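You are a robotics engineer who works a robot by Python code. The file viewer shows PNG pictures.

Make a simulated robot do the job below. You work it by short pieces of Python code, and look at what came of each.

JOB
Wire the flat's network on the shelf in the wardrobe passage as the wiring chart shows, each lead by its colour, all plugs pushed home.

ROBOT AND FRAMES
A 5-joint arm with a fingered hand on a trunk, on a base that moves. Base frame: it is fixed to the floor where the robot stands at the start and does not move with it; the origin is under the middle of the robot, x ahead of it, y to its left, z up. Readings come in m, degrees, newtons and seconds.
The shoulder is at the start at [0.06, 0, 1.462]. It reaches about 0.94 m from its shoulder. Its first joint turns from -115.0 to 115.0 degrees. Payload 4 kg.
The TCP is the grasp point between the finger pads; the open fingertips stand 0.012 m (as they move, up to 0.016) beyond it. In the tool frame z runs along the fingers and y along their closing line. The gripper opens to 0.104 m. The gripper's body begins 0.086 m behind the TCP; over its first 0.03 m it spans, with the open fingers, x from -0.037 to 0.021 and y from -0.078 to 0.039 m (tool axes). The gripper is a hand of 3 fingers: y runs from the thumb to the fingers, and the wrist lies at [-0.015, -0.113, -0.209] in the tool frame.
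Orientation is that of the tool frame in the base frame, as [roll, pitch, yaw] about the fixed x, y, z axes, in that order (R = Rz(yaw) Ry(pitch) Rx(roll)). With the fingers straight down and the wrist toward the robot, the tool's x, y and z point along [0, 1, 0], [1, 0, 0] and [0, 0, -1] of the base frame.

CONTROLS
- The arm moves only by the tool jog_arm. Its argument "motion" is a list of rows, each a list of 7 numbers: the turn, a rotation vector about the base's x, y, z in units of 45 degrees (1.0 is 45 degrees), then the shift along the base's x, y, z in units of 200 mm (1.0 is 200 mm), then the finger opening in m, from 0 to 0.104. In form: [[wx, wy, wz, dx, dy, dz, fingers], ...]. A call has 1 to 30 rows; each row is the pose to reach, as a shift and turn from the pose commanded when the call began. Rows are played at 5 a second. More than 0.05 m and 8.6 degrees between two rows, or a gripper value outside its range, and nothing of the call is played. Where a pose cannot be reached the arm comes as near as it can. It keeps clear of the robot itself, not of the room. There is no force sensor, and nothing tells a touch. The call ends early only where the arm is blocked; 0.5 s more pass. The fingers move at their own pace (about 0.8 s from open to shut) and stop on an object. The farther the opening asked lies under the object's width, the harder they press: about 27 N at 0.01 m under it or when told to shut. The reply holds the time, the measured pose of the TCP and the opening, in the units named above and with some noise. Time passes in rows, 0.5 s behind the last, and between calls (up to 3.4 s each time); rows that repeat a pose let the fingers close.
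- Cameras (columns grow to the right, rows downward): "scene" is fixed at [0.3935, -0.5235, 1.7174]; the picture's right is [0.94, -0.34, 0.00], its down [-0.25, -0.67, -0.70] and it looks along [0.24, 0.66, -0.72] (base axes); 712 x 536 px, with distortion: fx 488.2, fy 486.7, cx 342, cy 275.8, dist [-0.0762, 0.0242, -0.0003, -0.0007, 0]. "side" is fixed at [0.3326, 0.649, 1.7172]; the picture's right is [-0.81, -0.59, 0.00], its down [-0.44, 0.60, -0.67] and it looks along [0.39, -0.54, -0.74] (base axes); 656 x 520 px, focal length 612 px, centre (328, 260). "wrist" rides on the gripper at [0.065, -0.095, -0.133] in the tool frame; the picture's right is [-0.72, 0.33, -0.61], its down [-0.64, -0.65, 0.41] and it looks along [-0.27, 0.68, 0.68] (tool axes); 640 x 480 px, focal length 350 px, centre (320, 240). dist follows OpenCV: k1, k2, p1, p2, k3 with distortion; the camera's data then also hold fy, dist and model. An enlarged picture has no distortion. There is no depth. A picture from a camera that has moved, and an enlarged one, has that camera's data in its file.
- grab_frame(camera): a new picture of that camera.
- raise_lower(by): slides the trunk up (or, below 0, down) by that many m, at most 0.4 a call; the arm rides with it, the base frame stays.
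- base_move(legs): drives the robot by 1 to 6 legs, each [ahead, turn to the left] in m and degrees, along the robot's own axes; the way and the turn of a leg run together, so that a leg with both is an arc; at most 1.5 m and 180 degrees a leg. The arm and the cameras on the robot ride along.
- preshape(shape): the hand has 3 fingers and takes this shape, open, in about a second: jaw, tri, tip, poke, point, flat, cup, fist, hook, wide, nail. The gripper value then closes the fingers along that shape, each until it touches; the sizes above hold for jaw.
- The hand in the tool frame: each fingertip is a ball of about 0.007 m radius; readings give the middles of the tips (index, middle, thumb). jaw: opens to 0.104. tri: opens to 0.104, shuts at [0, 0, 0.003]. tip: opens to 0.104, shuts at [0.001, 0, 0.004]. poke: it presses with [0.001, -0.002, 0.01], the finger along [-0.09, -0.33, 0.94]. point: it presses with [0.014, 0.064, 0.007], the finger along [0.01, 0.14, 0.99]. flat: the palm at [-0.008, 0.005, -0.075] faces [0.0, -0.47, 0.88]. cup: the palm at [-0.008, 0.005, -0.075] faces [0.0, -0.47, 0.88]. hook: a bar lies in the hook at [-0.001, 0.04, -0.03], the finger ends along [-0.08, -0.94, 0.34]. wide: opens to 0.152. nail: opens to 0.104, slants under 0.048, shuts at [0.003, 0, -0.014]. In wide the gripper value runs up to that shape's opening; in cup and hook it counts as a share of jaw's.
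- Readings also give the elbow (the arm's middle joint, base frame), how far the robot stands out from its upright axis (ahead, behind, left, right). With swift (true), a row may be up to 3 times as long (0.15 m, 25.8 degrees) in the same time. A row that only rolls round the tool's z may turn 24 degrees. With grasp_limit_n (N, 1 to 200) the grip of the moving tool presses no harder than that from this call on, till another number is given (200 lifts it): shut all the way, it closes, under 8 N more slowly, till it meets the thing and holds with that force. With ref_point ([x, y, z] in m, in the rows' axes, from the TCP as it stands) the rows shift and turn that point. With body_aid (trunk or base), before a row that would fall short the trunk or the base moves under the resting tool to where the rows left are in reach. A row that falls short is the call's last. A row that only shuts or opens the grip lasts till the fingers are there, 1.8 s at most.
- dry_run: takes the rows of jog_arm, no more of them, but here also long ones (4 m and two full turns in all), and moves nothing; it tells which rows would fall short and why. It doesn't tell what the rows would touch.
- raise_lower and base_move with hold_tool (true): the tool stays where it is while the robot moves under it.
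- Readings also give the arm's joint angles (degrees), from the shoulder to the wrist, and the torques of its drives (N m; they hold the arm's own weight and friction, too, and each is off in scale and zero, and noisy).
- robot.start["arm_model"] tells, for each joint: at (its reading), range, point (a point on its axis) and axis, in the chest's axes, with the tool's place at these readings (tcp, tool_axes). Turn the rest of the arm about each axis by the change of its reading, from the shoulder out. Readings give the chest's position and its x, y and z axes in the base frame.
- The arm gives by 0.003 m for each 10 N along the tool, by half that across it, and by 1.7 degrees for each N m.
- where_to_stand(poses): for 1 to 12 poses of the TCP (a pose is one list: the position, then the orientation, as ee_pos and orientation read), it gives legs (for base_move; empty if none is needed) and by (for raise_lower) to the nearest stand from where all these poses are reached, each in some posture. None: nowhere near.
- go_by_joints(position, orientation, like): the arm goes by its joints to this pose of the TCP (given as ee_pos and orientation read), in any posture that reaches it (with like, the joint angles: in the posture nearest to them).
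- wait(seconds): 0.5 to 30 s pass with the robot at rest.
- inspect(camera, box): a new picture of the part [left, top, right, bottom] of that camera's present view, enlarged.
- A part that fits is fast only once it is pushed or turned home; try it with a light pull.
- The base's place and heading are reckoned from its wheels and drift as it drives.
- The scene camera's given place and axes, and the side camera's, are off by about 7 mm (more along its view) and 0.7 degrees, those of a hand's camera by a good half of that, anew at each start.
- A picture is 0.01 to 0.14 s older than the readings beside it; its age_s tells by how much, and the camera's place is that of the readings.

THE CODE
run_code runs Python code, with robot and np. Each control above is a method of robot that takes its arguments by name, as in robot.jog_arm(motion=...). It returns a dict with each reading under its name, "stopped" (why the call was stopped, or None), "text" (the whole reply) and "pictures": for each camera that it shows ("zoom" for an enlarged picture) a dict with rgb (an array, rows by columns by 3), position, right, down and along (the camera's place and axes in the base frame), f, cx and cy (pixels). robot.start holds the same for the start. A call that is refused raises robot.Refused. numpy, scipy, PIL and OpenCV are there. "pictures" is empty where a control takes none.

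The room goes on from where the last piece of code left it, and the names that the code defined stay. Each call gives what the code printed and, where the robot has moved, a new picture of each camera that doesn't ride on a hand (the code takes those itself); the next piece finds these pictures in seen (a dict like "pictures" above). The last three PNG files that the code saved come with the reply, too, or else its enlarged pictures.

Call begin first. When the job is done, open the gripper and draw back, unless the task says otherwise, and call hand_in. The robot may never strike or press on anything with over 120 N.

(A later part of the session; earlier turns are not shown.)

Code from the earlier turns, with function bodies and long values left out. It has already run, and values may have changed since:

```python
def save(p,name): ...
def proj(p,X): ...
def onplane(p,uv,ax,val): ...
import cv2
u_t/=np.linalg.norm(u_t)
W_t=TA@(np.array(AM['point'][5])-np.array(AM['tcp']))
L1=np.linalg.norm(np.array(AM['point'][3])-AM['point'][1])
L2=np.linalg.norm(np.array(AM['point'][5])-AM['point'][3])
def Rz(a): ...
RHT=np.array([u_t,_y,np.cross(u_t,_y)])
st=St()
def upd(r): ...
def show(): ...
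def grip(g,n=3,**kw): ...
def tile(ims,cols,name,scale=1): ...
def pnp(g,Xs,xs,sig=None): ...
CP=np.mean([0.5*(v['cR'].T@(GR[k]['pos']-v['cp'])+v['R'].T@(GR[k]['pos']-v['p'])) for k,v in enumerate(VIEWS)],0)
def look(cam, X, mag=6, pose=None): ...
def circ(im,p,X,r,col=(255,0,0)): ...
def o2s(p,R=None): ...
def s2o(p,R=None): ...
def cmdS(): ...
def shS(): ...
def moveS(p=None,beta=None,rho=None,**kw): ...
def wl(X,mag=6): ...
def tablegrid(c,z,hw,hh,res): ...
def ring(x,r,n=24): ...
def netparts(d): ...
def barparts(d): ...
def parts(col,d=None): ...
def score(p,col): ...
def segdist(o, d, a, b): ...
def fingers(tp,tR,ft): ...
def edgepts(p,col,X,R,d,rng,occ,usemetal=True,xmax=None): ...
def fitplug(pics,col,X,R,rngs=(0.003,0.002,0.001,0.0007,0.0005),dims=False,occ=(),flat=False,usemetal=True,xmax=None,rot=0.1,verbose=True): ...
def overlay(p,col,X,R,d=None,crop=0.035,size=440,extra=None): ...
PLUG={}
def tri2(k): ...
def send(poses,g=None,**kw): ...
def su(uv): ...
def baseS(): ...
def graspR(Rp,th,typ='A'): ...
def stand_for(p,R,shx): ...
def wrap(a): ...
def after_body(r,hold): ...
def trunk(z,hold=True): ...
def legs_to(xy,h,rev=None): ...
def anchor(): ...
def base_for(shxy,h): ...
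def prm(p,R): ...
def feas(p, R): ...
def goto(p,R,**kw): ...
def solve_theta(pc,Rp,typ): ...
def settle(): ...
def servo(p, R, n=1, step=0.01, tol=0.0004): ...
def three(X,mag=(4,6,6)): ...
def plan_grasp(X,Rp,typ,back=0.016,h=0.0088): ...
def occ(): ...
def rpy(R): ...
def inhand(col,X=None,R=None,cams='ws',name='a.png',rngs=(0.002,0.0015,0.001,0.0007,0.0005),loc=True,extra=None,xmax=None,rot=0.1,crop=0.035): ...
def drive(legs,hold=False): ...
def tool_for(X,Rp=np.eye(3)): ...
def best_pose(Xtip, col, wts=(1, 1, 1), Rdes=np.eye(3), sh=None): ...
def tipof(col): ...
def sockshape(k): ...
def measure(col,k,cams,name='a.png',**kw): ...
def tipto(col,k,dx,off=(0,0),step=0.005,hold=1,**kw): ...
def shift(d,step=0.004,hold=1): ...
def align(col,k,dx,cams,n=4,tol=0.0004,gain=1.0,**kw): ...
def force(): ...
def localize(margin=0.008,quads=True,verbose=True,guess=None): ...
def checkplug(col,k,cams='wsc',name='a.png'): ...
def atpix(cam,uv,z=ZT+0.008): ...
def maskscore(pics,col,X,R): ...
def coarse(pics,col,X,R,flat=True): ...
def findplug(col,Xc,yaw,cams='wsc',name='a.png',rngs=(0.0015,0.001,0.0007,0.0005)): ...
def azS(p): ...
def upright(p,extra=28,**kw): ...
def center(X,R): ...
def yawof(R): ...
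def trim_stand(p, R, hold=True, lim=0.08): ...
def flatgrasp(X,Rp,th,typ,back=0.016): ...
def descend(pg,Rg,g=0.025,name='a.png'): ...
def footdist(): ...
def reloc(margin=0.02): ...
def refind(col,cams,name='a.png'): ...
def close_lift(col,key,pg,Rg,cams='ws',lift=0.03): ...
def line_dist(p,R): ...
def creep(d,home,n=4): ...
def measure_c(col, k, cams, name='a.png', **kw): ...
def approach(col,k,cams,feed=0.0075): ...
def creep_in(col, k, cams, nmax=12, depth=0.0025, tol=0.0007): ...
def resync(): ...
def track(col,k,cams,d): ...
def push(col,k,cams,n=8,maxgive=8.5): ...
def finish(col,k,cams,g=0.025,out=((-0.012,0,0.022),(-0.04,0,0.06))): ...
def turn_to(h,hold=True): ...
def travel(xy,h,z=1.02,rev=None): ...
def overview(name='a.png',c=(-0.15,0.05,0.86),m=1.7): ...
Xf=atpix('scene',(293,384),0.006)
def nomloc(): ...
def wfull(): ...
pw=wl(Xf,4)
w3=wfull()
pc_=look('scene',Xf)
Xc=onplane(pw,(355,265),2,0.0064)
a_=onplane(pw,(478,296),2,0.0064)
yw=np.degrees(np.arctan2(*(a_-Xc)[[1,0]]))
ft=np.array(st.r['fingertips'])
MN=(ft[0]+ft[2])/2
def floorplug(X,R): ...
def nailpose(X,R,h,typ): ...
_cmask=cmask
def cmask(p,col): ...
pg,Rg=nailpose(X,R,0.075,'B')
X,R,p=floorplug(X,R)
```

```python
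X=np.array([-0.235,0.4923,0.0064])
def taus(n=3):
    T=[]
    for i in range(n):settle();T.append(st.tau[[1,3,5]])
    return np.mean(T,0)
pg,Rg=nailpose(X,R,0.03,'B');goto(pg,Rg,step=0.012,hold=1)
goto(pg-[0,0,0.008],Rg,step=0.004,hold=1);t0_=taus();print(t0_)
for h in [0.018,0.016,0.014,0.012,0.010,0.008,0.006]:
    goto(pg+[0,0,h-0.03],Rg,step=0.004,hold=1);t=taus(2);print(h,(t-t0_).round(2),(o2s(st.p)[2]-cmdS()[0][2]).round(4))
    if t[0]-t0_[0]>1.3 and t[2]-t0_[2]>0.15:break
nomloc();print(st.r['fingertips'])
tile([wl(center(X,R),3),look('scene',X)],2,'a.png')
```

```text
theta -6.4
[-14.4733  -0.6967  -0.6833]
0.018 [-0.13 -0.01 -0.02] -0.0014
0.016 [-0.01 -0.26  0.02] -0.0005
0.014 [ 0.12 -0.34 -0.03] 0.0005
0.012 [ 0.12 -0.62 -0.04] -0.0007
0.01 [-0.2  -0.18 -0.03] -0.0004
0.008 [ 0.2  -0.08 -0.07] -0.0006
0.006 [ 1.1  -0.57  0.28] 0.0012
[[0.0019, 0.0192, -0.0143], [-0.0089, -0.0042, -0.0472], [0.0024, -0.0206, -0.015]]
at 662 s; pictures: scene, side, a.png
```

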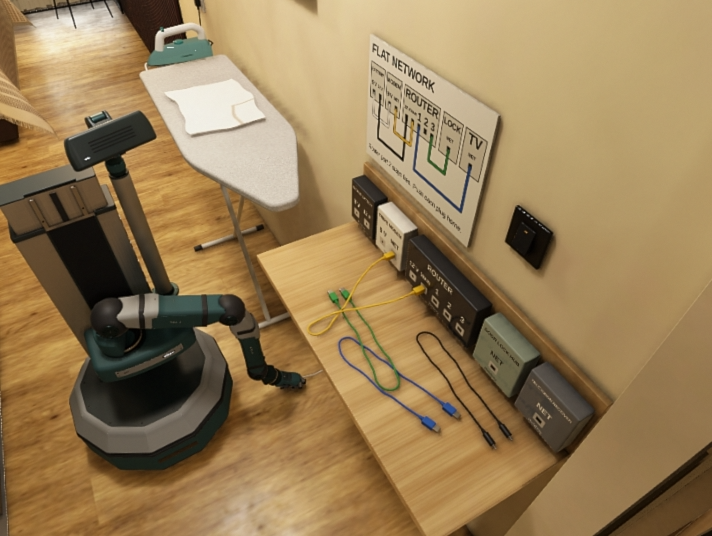

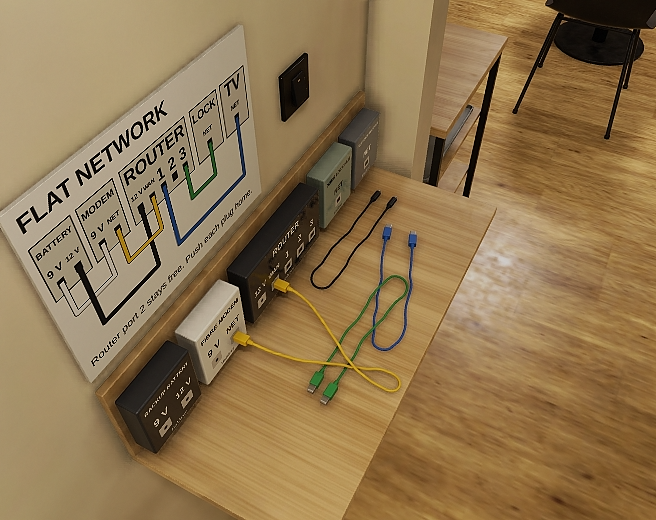

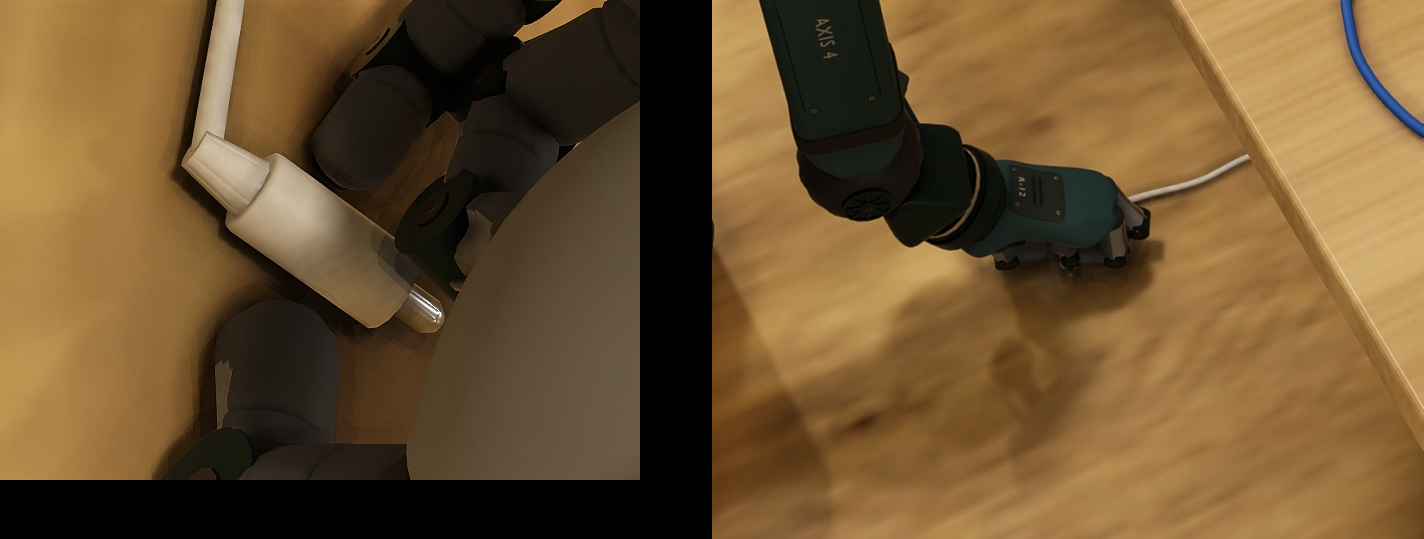

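```python
shift([0,0,-0.0015]);print(taus(2)-t0_,st.r['fingertips'])
grip(0.0,5,grasp_limit_n=5);print(st.w,st.r['fingertips'])
shift([0,0,0.032],step=0.008);settle();nomloc();print(st.w,st.r['fingertips'])
Xg=X+[0,0,0.03];pw=wl(center(Xg,R),3);ps=look('scene',Xg)
tile([pw,ps],2,'a.png')
```

```text
[2.8183 0.4067 0.7883] [[0.0031, 0.0192, -0.0135], [-0.0089, -0.0042, -0.0472], [0.0024, -0.0206, -0.015]]
0.0105 [[0.0041, 0.0082, -0.0141], [-0.0093, -0.0043, -0.0492], [0.0016, -0.0164, -0.0163]]
0.0084 [[0.0041, 0.0082, -0.0141], [-0.0094, -0.0025, -0.0558], [0.0028, -0.0143, -0.0151]]
at 667 s; pictures: scene, side, a.png
```

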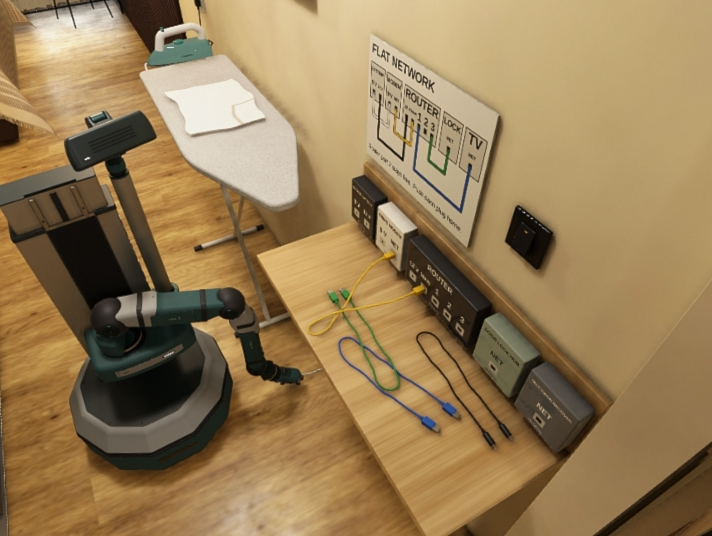

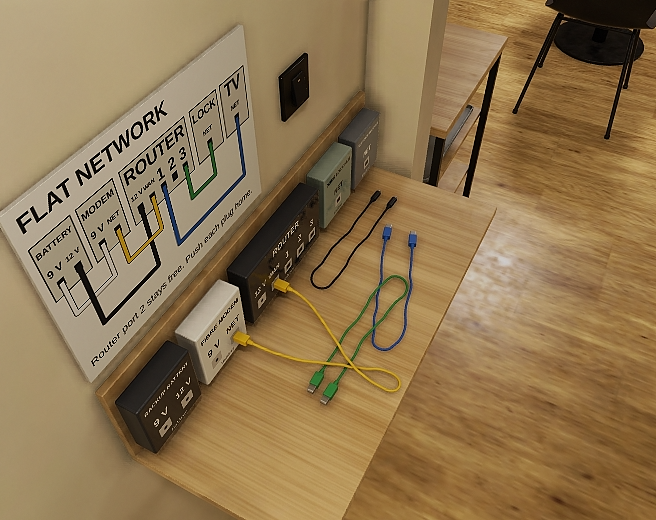

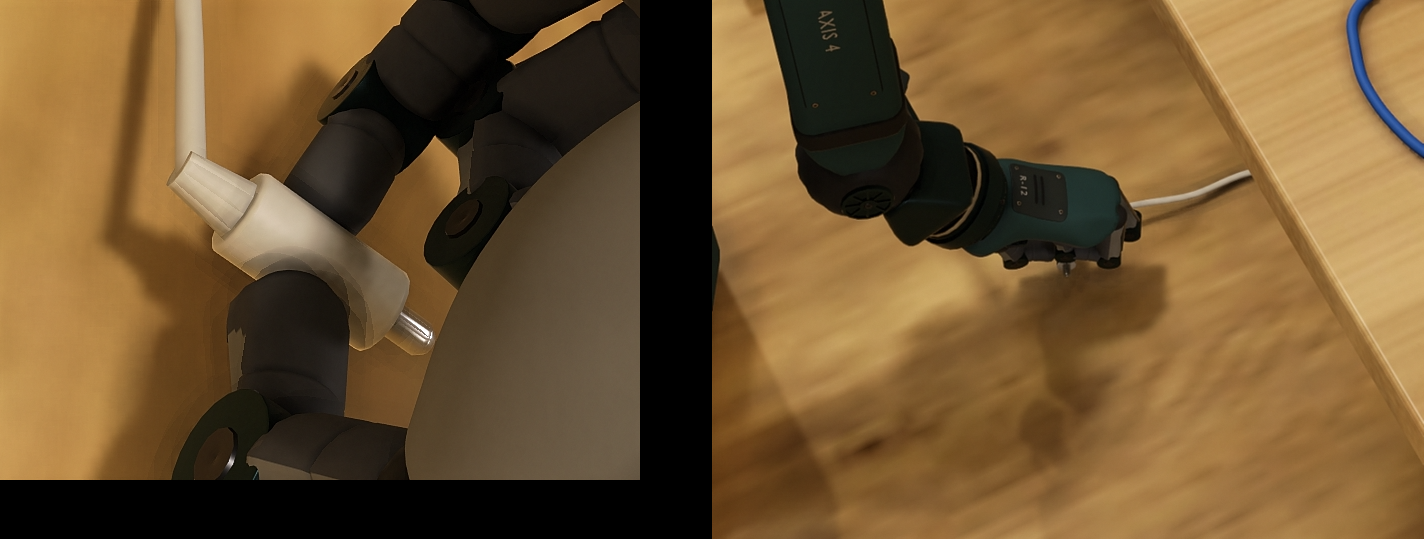

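```python
def wrist_seat(col,X=None,R=None,name='a.png',mag=3,rngs=(0.003,0.002,0.001,0.0007)):
    # plug pose in the tool frame from the wrist camera alone, held to the plane between the fingertips
    nomloc()
    if X is None:X=st.tp+st.tR@st.hX;R=st.tR@st.hR
    p=wl(center(X,R),mag);ft=np.array(st.r['fingertips'])
    X,R,_=fitplug([p],col,X,R,rngs=rngs,verbose=False,rot=0.15)
    c=st.tR.T@(center(X,R)-st.tp);ym=(ft[0,1]-0.007+ft[2,1]+0.008)/2
    c2=CP+(c-CP)*(ym-CP[1])/(c[1]-CP[1]);st.hR=st.tR.T@R;st.hX=c2+st.hR[:,0]*0.013
    print('centre - mid tips mm',((c2-(ft[0]+ft[2])/2)*1000).round(1),'free fit',(c*1000).round(1),'a',st.hR[:,0].round(2),'w',st.w)
    if name:tile([overlay(p,col,X,R)],1,name)
    return p
wrist_seat('white',Xg,R,None)
grip(0.0,4,grasp_limit_n=10);wrist_seat('white',name=None)
moveS([-0.27,0.46,0.12],52,-25,step=0.01,astep=4);wrist_seat('white',name=None)
moveS([-0.31,0.38,0.25],48,-70,step=0.012,astep=4);settle();p=wrist_seat('white',name=None)
tile([p,look('scene',cmdS()[0],3)],2,'a.png')
```

```text
centre - mid tips mm [-6.7  0.5 -2.3] free fit [-43.4  44.9  47.3] a [-0.91 -0.13 -0.4 ] w 0.0084
centre - mid tips mm [-11.8   0.5  -2.4] free fit [-37.4  29.7  26.4] a [-0.88 -0.21 -0.43] w 0.005
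centre - mid tips mm [-8.9  0.5 -1.5] free fit [-15.    7.3  -2.9] a [-0.77 -0.19 -0.61] w 0.0044
centre - mid tips mm [-10.2   0.5  -3.4] free fit [-30.5  22.9  15.8] a [-0.82 -0.13 -0.55] w 0.0044
at 675 s; pictures: scene, side, a.png
```

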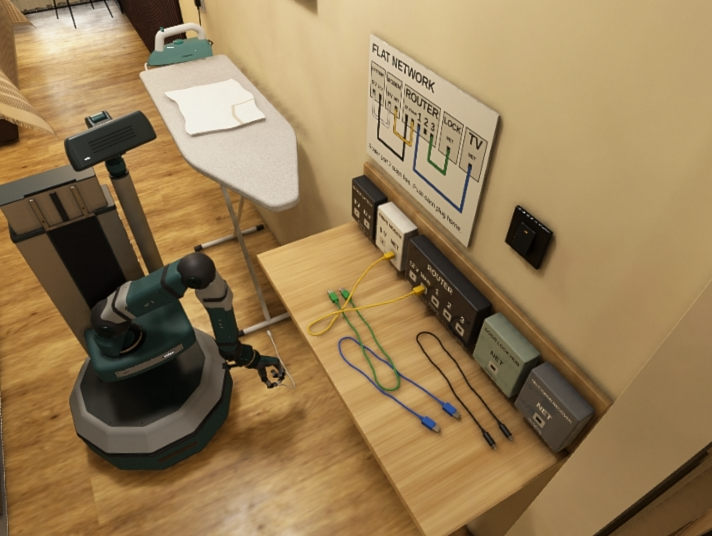

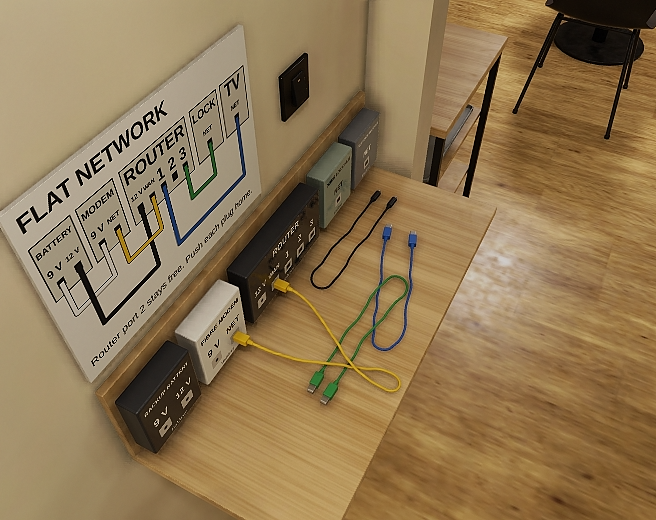

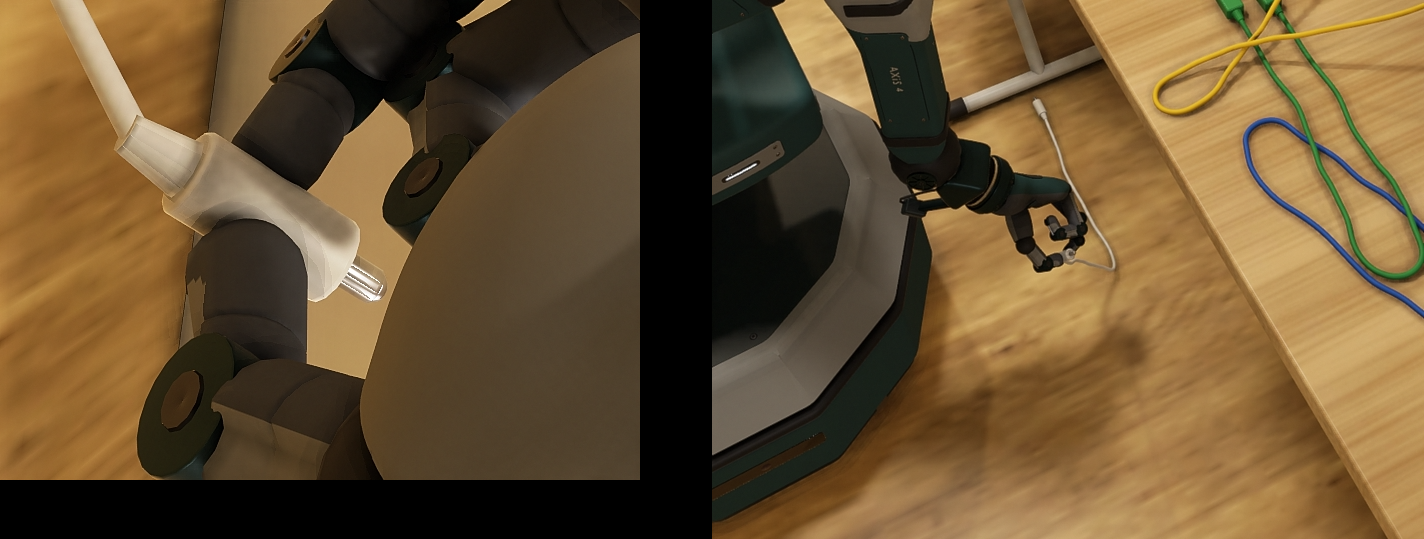

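```python
SP=[]
def seat():
    SP.append(robot.inspect(camera='wrist',box=[200,220,400,370])['pictures']['zoom']);print('w',st.w,st.r['fingertips'][0],st.r['fingertips'][2])
    ft=st.r['fingertips'];assert ft[0][1]-ft[2][1]>0.015,'lost the plug'
seat()
moveS([-0.41,0.19,0.42],42,-90,step=0.012,astep=4);settle();seat()
trunk(0.85,False);seat()
trunk(1.15,False);seat()
trunk(1.45,False);upd(robot.wait(seconds=2));seat()
tile(SP[-5:],3,'a.png',0.6);print(cmdS()[0])
```

```text
w 0.0044 [0.0027, 0.0079, -0.0129] [0.0018, -0.0133, -0.0156]
w 0.0041 [0.0027, 0.0079, -0.0129] [0.002, -0.0143, -0.0137]
w 0.0041 [0.0027, 0.0079, -0.0129] [0.002, -0.0143, -0.0137]
w 0.0041 [0.0027, 0.0079, -0.0129] [0.002, -0.0143, -0.0137]
w 0.0046 [0.0052, 0.0088, -0.0133] [0.0029, -0.0138, -0.0147]
[-0.411   0.1895  1.2492]
at 698 s; pictures: scene, side, a.png
```

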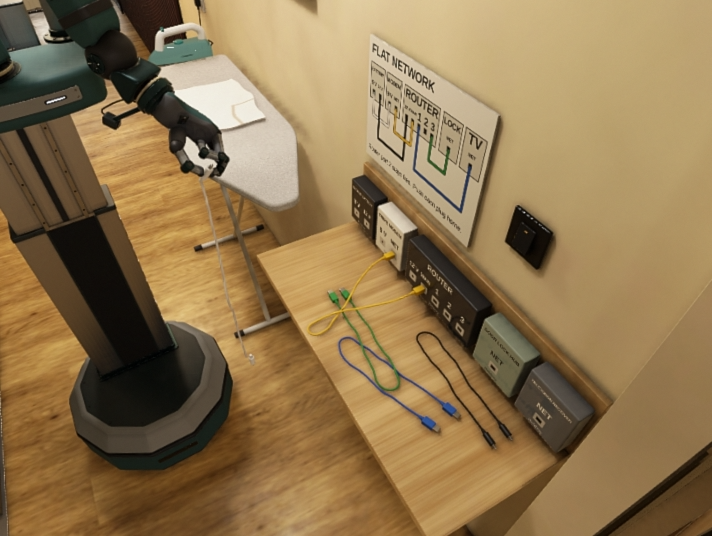

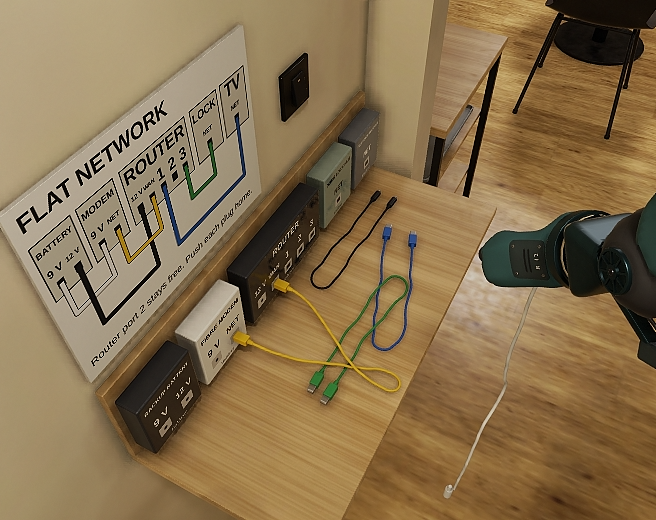

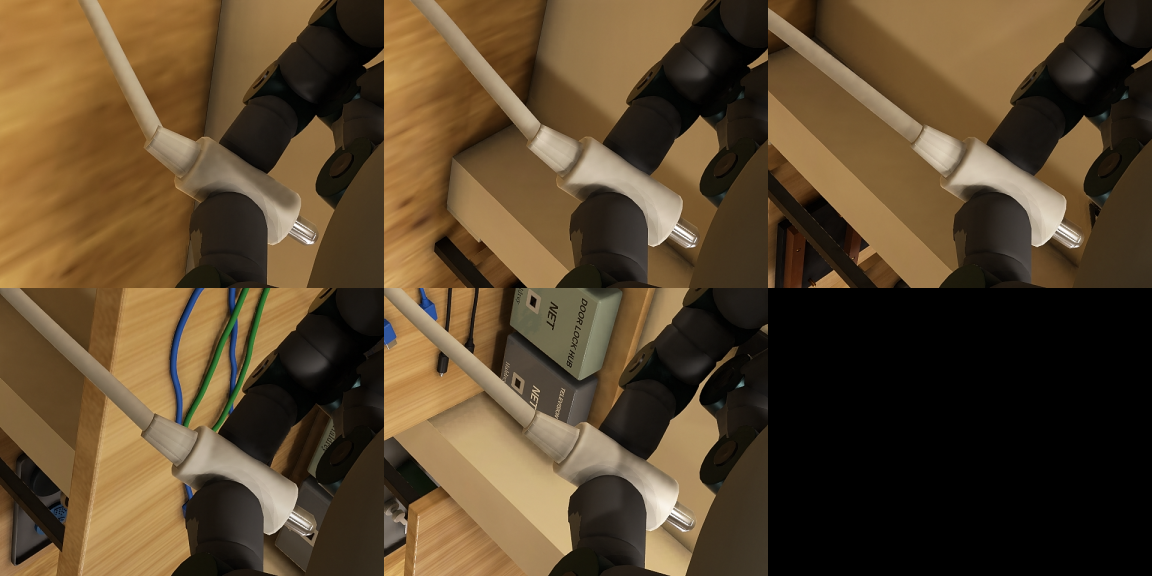

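```python
moveS([-0.36,0.2,1.46],step=0.012);seat()
moveS([-0.22,0.33,1.46],step=0.007);moveS([-0.10,0.315,1.44],step=0.005);upd(robot.wait(seconds=5));seat();reloc()
def duo(c,m=2.2,name='a.png'):
    global D2
    D2=[look('side',np.array(c),m),look('scene',np.array(c),m*1.3)];tile(D2,2,name)
duo((-0.12,0.31,0.88))
```

```text
w 0.0047 [0.0052, 0.0088, -0.0133] [0.0029, -0.0138, -0.0147]
w 0.004 [0.0052, 0.0088, -0.0133] [0.0023, -0.0132, -0.0151]
coarse 24 0 shift mm [ 4.  -1.6  6. ] yaw 0.36
loc n=32 med=0.02px tcp [-0.0968  0.3157  1.4456] true-cmd mm [-0.79  2.31 -0.42] deg [-0.31 -0.16 -0.22]
anchored: base [ -0.7157   0.6549 -86.622 ] sh [-0.7122  0.595   1.4552]
at 724 s; pictures: scene, side, a.png
```

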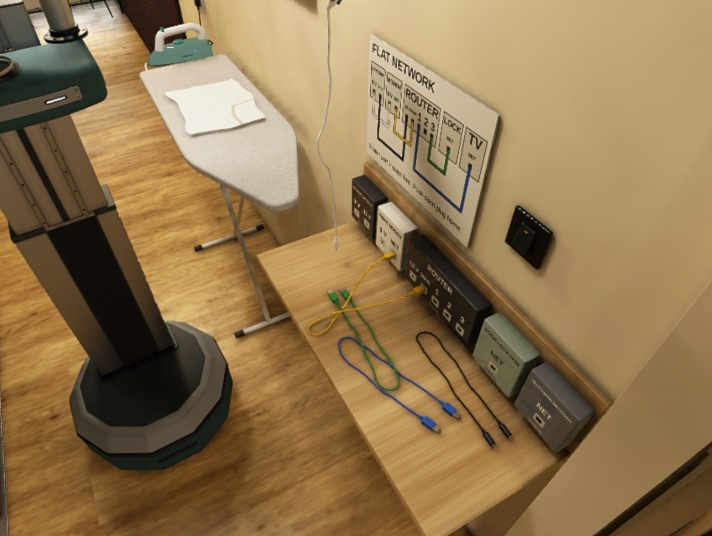

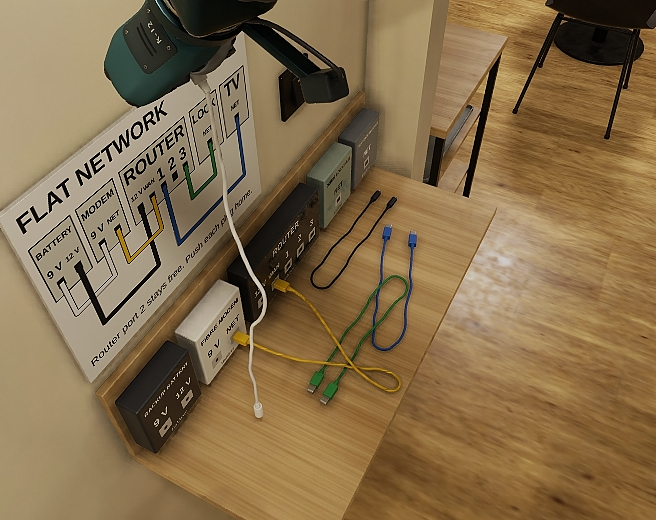

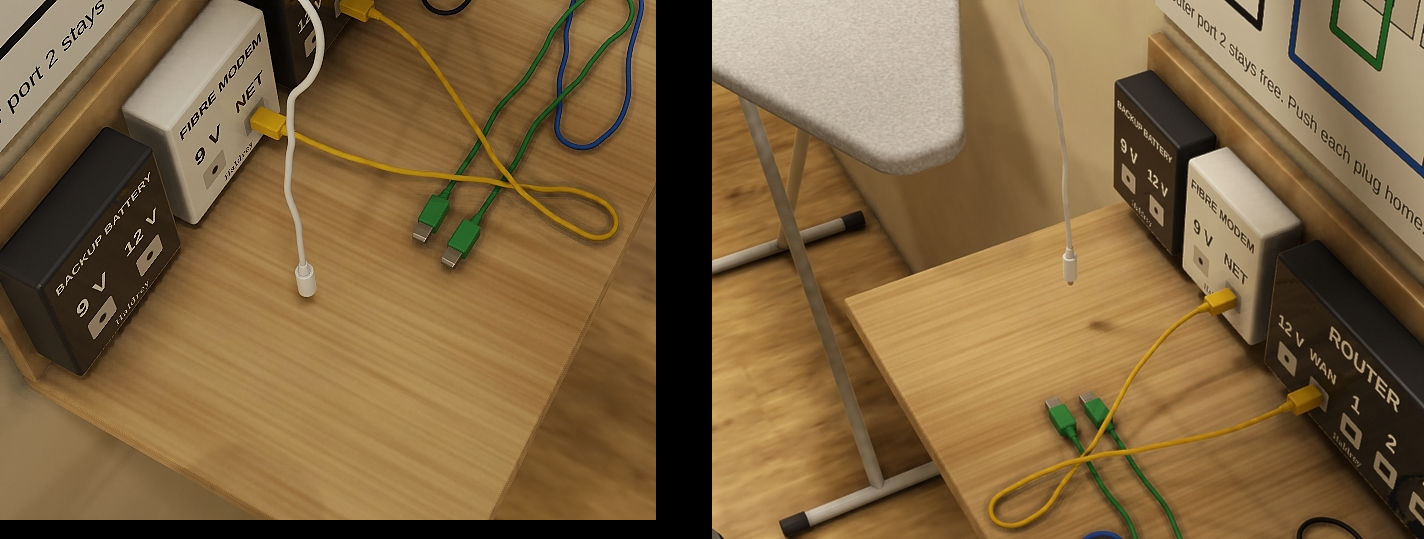

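```python
moveS([-0.055,0.295,1.39],step=0.004);upd(robot.wait(seconds=3));duo((-0.12,0.31,0.86),name='b.png')
moveS([-0.065,0.293,1.365],step=0.004)
moveS([-0.16,0.27,1.31],step=0.007);moveS([-0.26,0.25,1.21],step=0.008);seat();duo((-0.15,0.31,0.86))
```

```text
w 0.004 [0.0052, 0.0088, -0.0133] [0.0031, -0.0137, -0.0149]
at 743 s; pictures: scene, side, b.png, a.png
```

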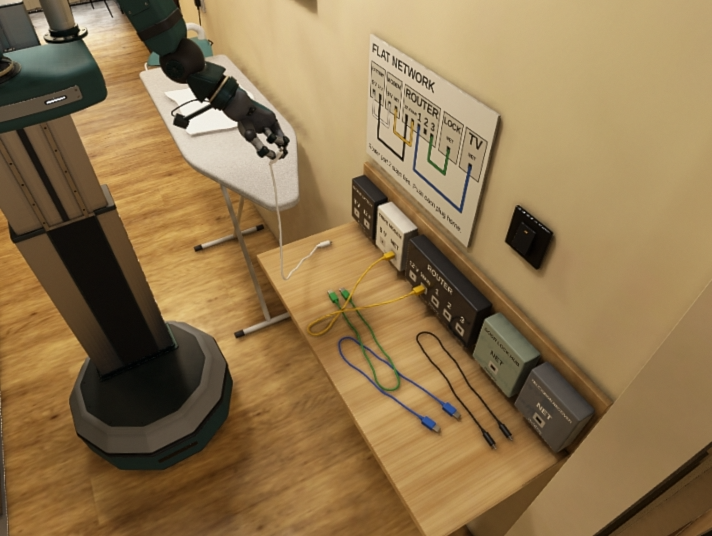

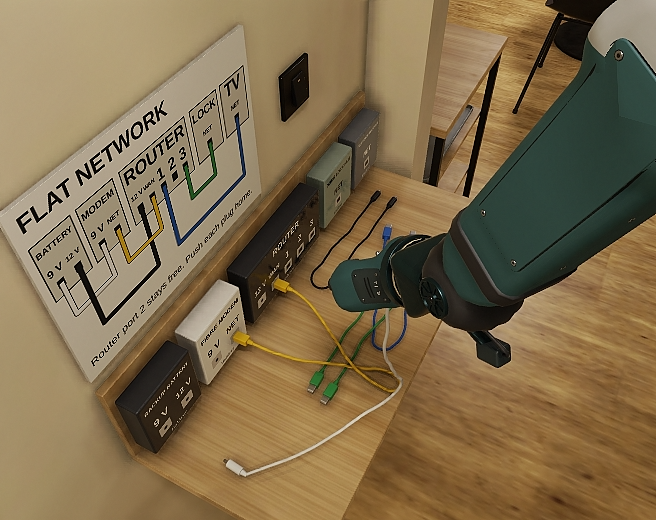

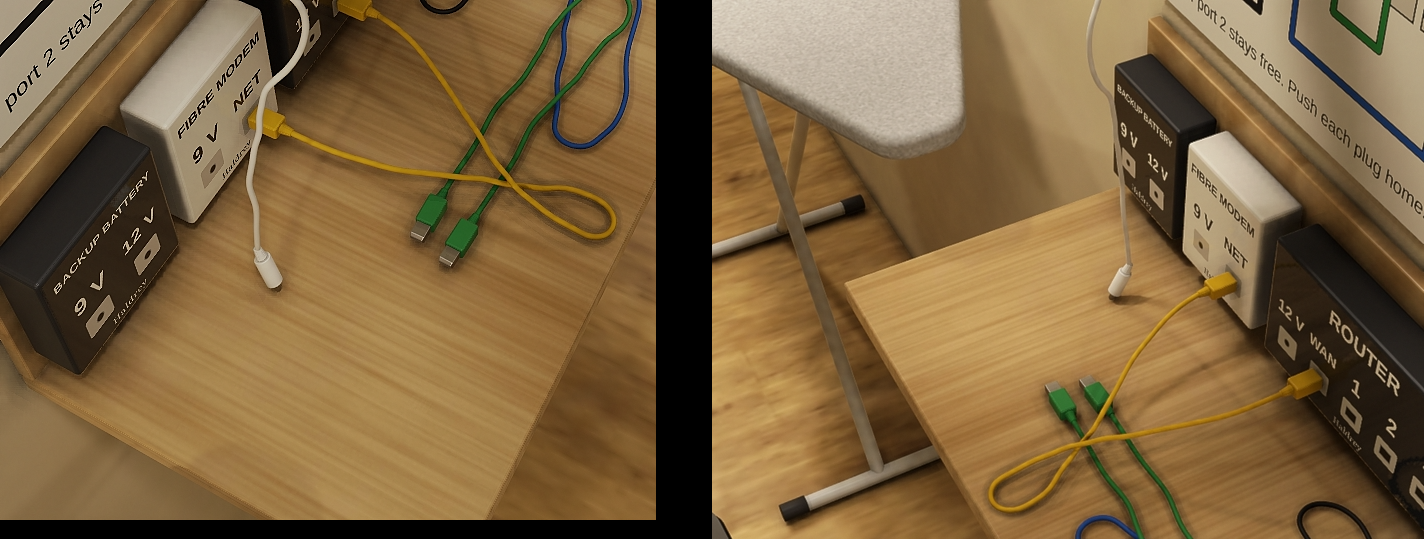

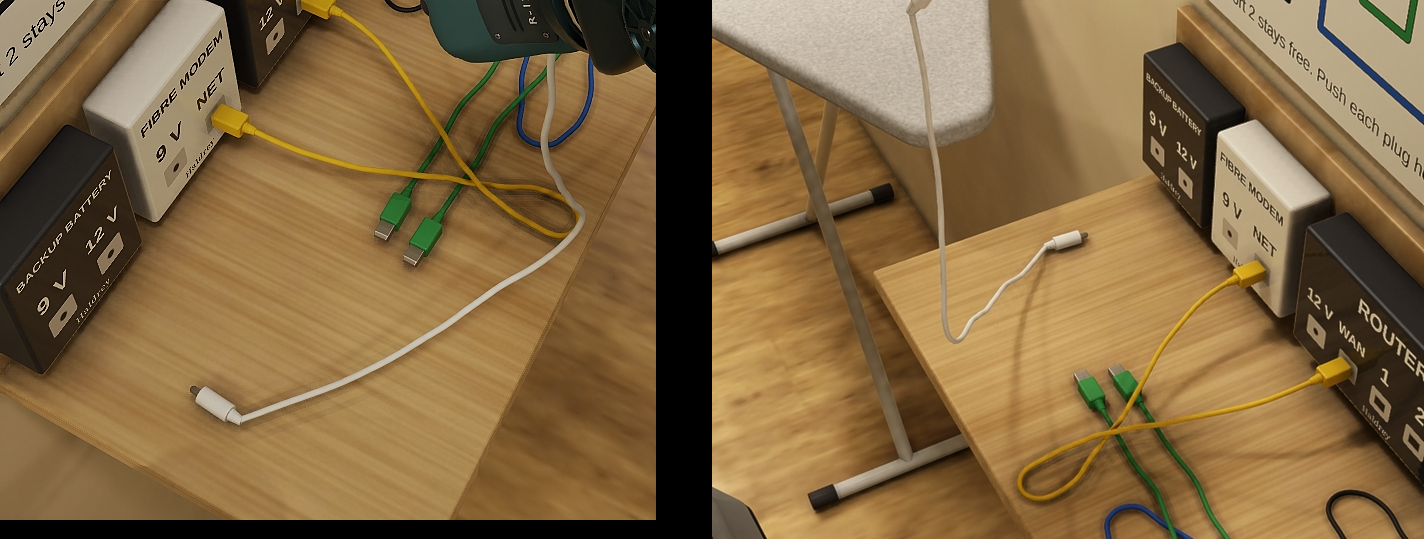

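```python
moveS([-0.28,0.36,1.20],45,-90,step=0.01);trunk(1.38,False)
moveS([-0.24,0.35,1.05],60,-95,step=0.01,astep=4);seat();duo((-0.18,0.33,0.84))
```

```text
w 0.004 [0.0052, 0.0088, -0.0133] [0.0031, -0.0137, -0.0149]
at 751 s; pictures: scene, side, a.png
```

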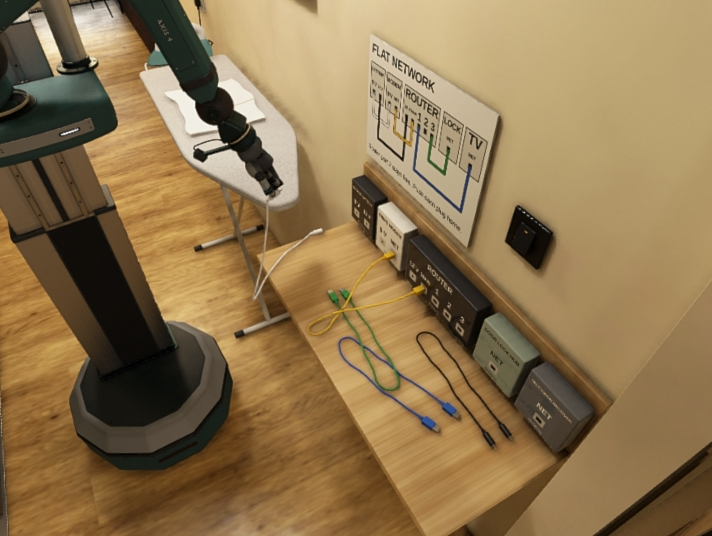

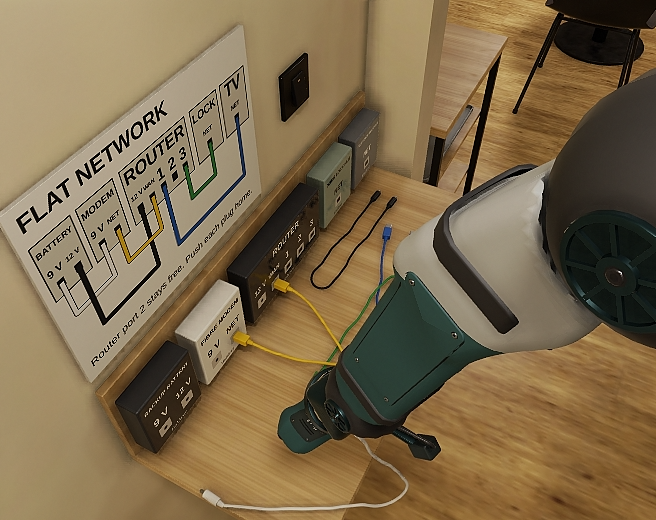

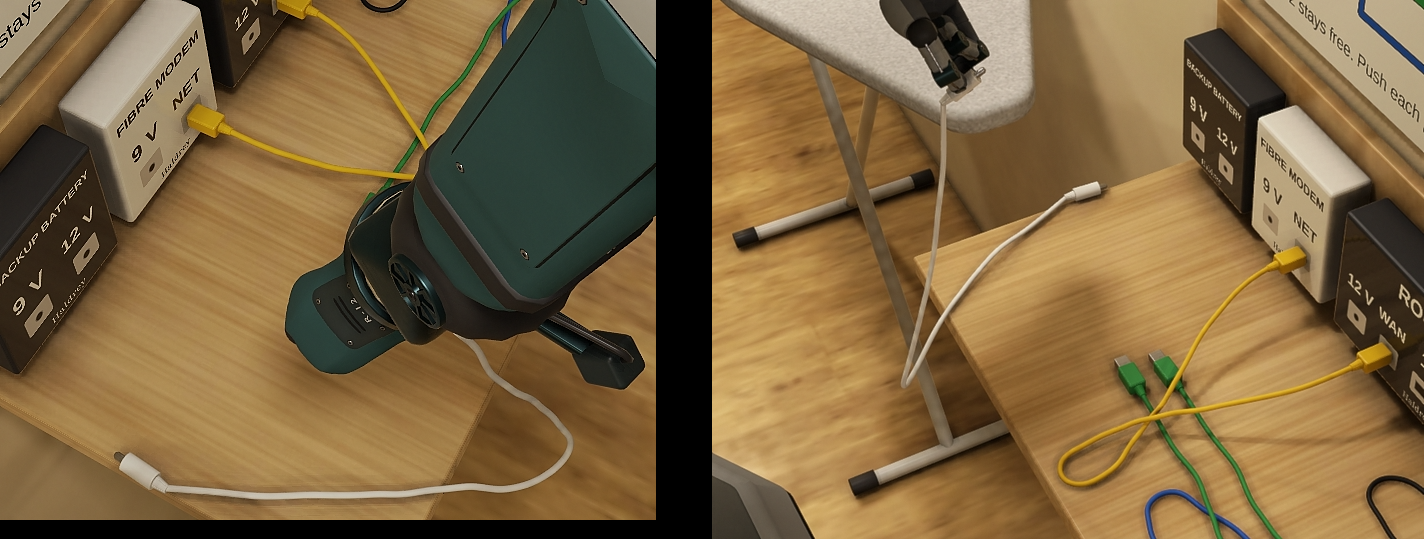

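```python
moveS([-0.22,0.30,1.18],48,-90,step=0.01,astep=4);moveS([-0.17,0.2,1.27],44,-90,step=0.008);duo((-0.16,0.3,0.84),name='b.png')
moveS([-0.16,0.11,1.27],step=0.006);seat();duo((-0.16,0.3,0.84))
```

```text
w 0.0058 [0.0041, 0.0085, -0.0133] [0.0034, -0.014, -0.0151]
at 765 s; pictures: scene, side, b.png, a.png
```

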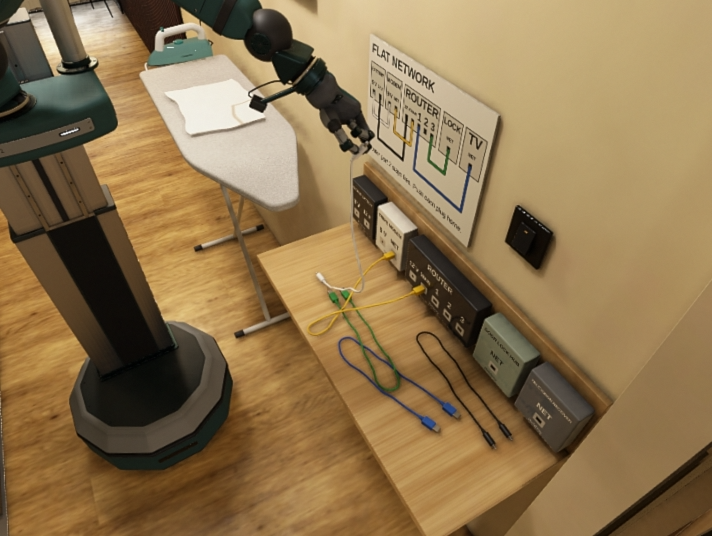

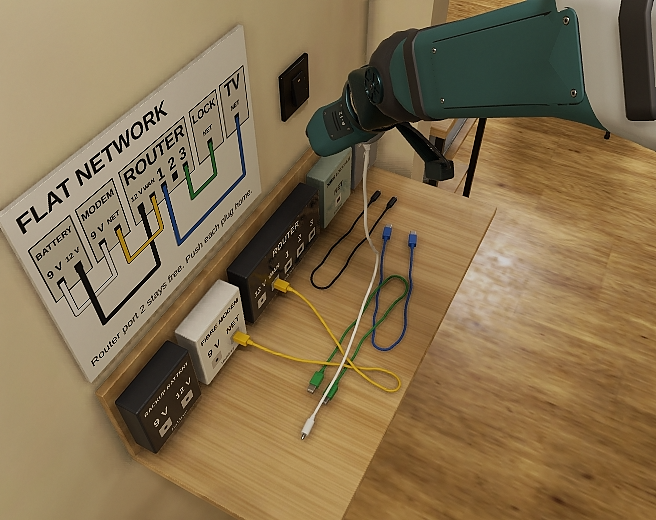

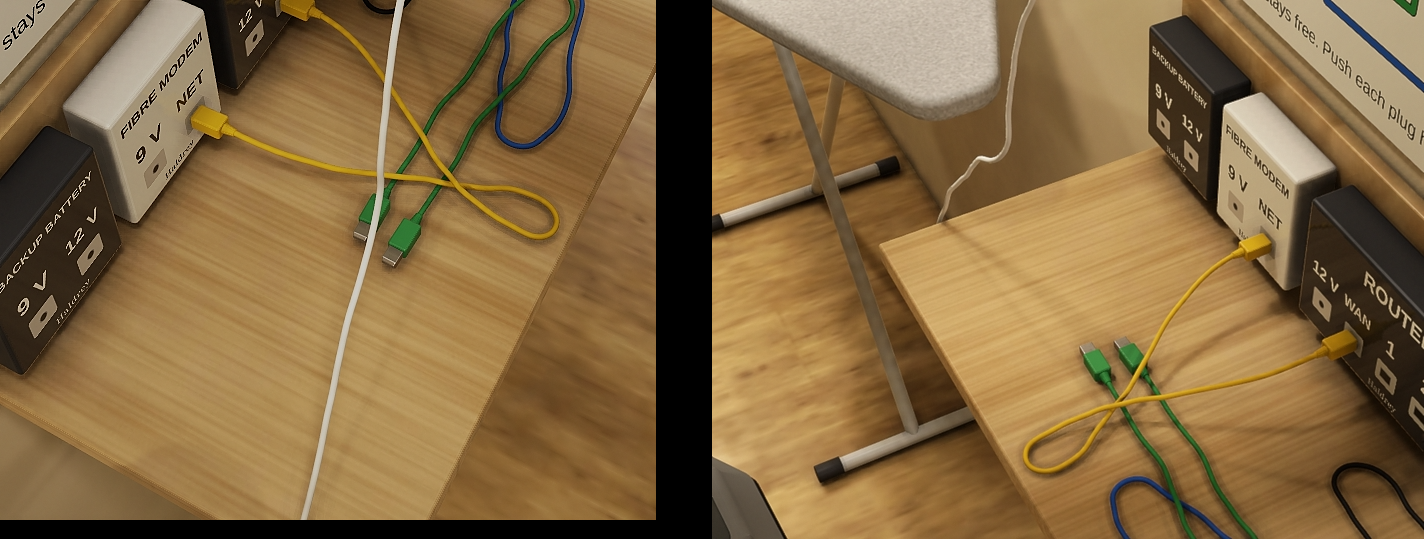

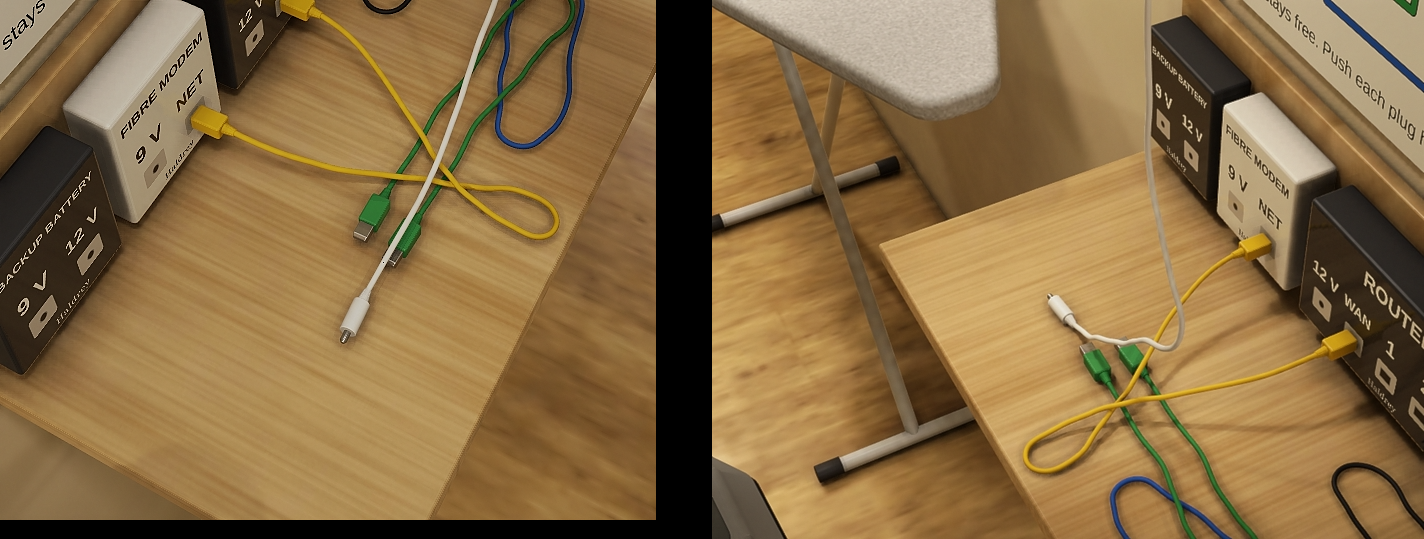

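```python
import inspect as _I
names=[n for n,v in globals().items() if callable(v) and getattr(v,'__module__',None) in (None,'__main__',__name__) and hasattr(v,'__code__')]
show()
overview()
```

```text
save (p, name)
zoom (cam, box, name)
ray (p, uv)
proj (p, X)
tri (obs)
onplane (p, uv, ax, val)
undist (p, uv)
Rx (a)
Ry (a)
Rz (a)
unit (v)
upd (r)
mkpose (p, beta, rho, sh=None)
params (p, R, sh=None)
joints (p, R, sh=None)
send (poses, g=None, **kw)
path (p0, b0, r0, p1, b1, r1, step=0.03, astep=6)
move (p=None, beta=None, rho=None, g=None, step=0.03, astep=6, hold=0, **kw)
show ()
boxaround (cam, X, half)
grip (g, n=3, **kw)
tile (ims, cols, name, scale=1)
wrist_set (quads=True)
addview ()
S2B (x)
B2S (x)
camR (p)
withpose (p, pos, R)
sample (p, X, img=None)
facegrid (x, y0, y1, z0, z1, res)
o2p (vi, row, u, vv)
rv (w)
corr (w, he)
res (x)
gray (p)
ortho (R)
addlm (n, gi, u, v, hw, hh, row)
addch (n, u, v, hw, hh)
patchgrid (X, hw, hh, res, RSm=None)
bestim (g, pts, pad=2)
template (L)
match (g, L, margin, RSm=None, X=None)
matchall (margin, thr=0.85)
pnp (g, Xs, xs, sig=None)
BA (O, sp=0.001, sa=0.003, src='pic')
look (cam, X, mag=6, pose=None)
circ (im, p, X, r, col=(255, 0, 0))
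o2s (p, R=None)
s2o (p, R=None)
cmdS ()
shS ()
localize (margin=0.008, quads=True, verbose=True, guess=None)
wl (X, mag=6)
tablegrid (c, z, hw, hh, res)
ring (x, r, n=24)
netparts (d)
barparts (d)
parts (col, d=None)
score (p, col)
segdist (o, d, a, b)
fingers (tp, tR, ft)
edgepts (p, col, X, R, d, rng, occ, usemetal=True, xmax=None)
fitplug (pics, col, X, R, rngs=(0.003, 0.002, 0.001, 0.0007, 0.0005), dims=False, occ=(), flat=False, usemetal=True, xmax=None, rot=0.1, verbose=True)
overlay (p, col, X, R, d=None, crop=0.035, size=440, extra=None)
tri2 (k)
_send (poses, g=None, **kw)
su (uv)
baseS ()
graspR (Rp, th, typ='A')
stand_for (p, R, shx)
wrap (a)
after_body (r, hold)
trunk (z, hold=True)
drive (legs, hold=False)
legs_to (xy, h, rev=None)
anchor ()
reloc (margin=0.02)
base_for (shxy, h)
prm (p, R)
feas (p, R)
goto (p, R, **kw)
solve_theta (pc, Rp, typ)
settle ()
servo (p, R, n=1, step=0.01, tol=0.0004)
three (X, mag=(4, 6, 6))
plan_grasp (X, Rp, typ, back=0.016, h=0.0088)
occ ()
rpy (R)
inhand (col, X=None, R=None, cams='ws', name='a.png', rngs=(0.002, 0.0015, 0.001, 0.0007, 0.0005), loc=True, extra=None, xmax=None, rot=0.1, crop=0.035)
_drive (legs, hold=False)
tool_for (X, Rp=array([[1., 0., 0.],
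       [0., 1., 0.],
       [0., 0., 1.]]))
best_pose (Xtip, col, wts=(1, 1, 1), Rdes=array([[1., 0., 0.],
       [0., 1., 0.],
       [0., 0., 1.]]), sh=None)
tipof (col)
sockshape (k)
measure (col, k, cams, name='a.png', **kw)
tipto (col, k, dx, off=(0, 0), step=0.005, hold=1, **kw)
shift (d, step=0.004, hold=1)
align (col, k, dx, cams, n=4, tol=0.0004, gain=1.0, **kw)
force ()
_loc (margin=0.008, quads=True, verbose=True, guess=None)
checkplug (col, k, cams='wsc', name='a.png')
findplug (col, Xc, yaw, cams='wsc', name='a.png', rngs=(0.0015, 0.001, 0.0007, 0.0005))
atpix (cam, uv, z=0.8073)
cmask (p, col)
maskscore (pics, col, X, R)
coarse (pics, col, X, R, flat=True)
azS (p)
upright (p, extra=28, **kw)
travel (xy, h, z=1.02, rev=None)
center (X, R)
yawof (R)
trim_stand (p, R, hold=True, lim=0.08)
flatgrasp (X, Rp, th, typ, back=0.016)
descend (pg, Rg, g=0.025, name='a.png')
close_lift (col, key, pg, Rg, cams='ws', lift=0.03)
footdist ()
_reloc (margin=0.02)
refind (col, cams, name='a.png')
line_dist (p, R)
creep (d, home, n=4)
measure_c (col, k, cams, name='a.png', **kw)
approach (col, k, cams, feed=0.0075)
creep_in (col, k, cams, nmax=12, depth=0.0025, tol=0.0007)
resync ()
track (col, k, cams, d)
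push (col, k, cams, n=8, maxgive=8.5)
finish (col, k, cams, g=0.025, out=((-0.012, 0, 0.022), (-0.04, 0, 0.06)))
turn_to (h, hold=True)
overview (name='a.png', c=(-0.15, 0.05, 0.86), m=1.7)
nomloc ()
wfull ()
floorplug (X, R)
nailpose (X, R, h, typ)
_cmask (p, col)
taus (n=3)
wrist_seat (col, X=None, R=None, name='a.png', mag=3, rngs=(0.003, 0.002, 0.001, 0.0007))
seat ()
duo (c, m=2.2, name='a.png')
t 764.3 p [0.6173 0.1381 1.267 ] cmd-p mm [ 1.0651  1.5865 -2.5314] dR [ 0.19 -0.22 -0.15] w 0.0058 q [-47.8  42.9  80.6  10.5 -90.4] tau [ -0.22 -15.52  -5.94  -0.71   0.  ] base [ -0.0151   0.5904 -77.7   ] sh [-0.0012  0.5327  1.3819]
at 765 s; pictures: a.png
```

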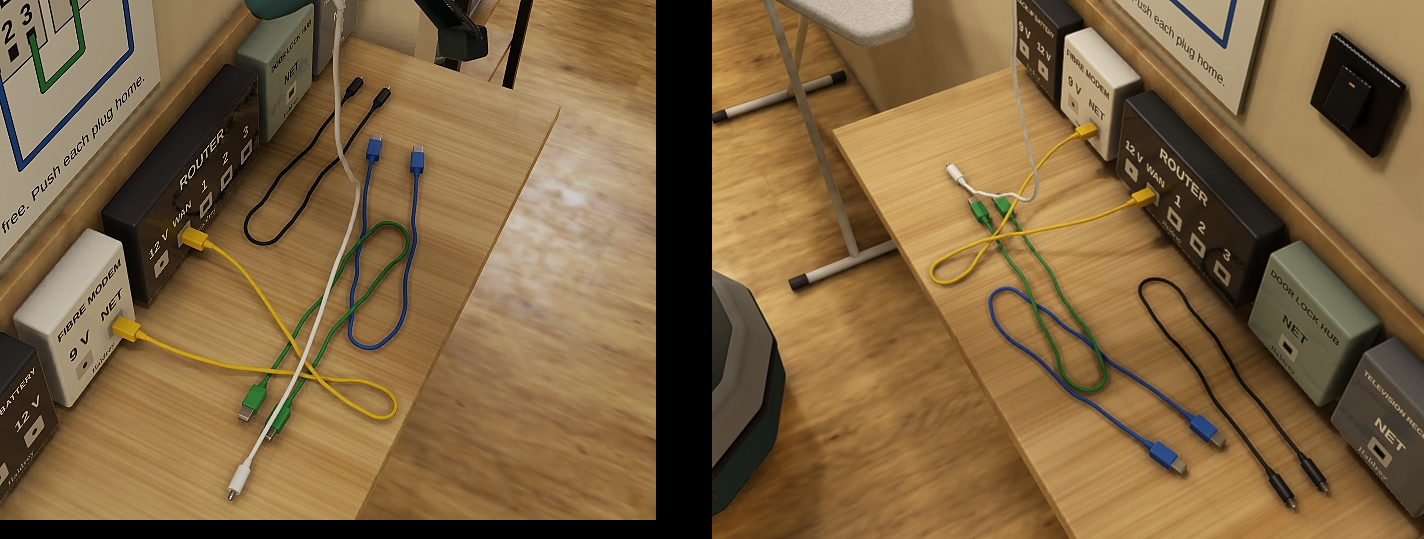

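```python
save({'rgb':np.zeros((8,8,3),np.uint8)},'a.png')
```

```text
at 765 s; pictures: a.png
```

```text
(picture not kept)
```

```python
print('W_t',W_t,'u_t',u_t,'RHT',RHT,'L',L1,L2,'CP',CP)
print(st.r['fingertips'],st.hX,st.hR[:,0])
nomloc()
p,R=cmdS();c=p+R@MN
ims=[robot.inspect(camera='wrist',box=[200,200,400,350])['pictures']['zoom'],robot.grab_frame(camera='wrist')['pictures']['wrist'],look('side',c,4),look('scene',c,5)]
tile(ims,2,'a.png')
```

```text
W_t [-0.0151 -0.1135 -0.2092] u_t [-0.      0.6018  0.7986] RHT [[-0.      0.6018  0.7986]
 [ 1.      0.      0.    ]
 [-0.      0.7986 -0.6018]] L 0.3413508752002842 0.3566195171327559 CP [ 0.0651 -0.0834 -0.1262]
[[0.0041, 0.0085, -0.0133], [-0.0077, -0.0038, -0.0565], [0.0034, -0.014, -0.0151]] [-0.0186 -0.0039 -0.0249] [-0.8226 -0.1293 -0.5538]
at 765 s; pictures: a.png
```

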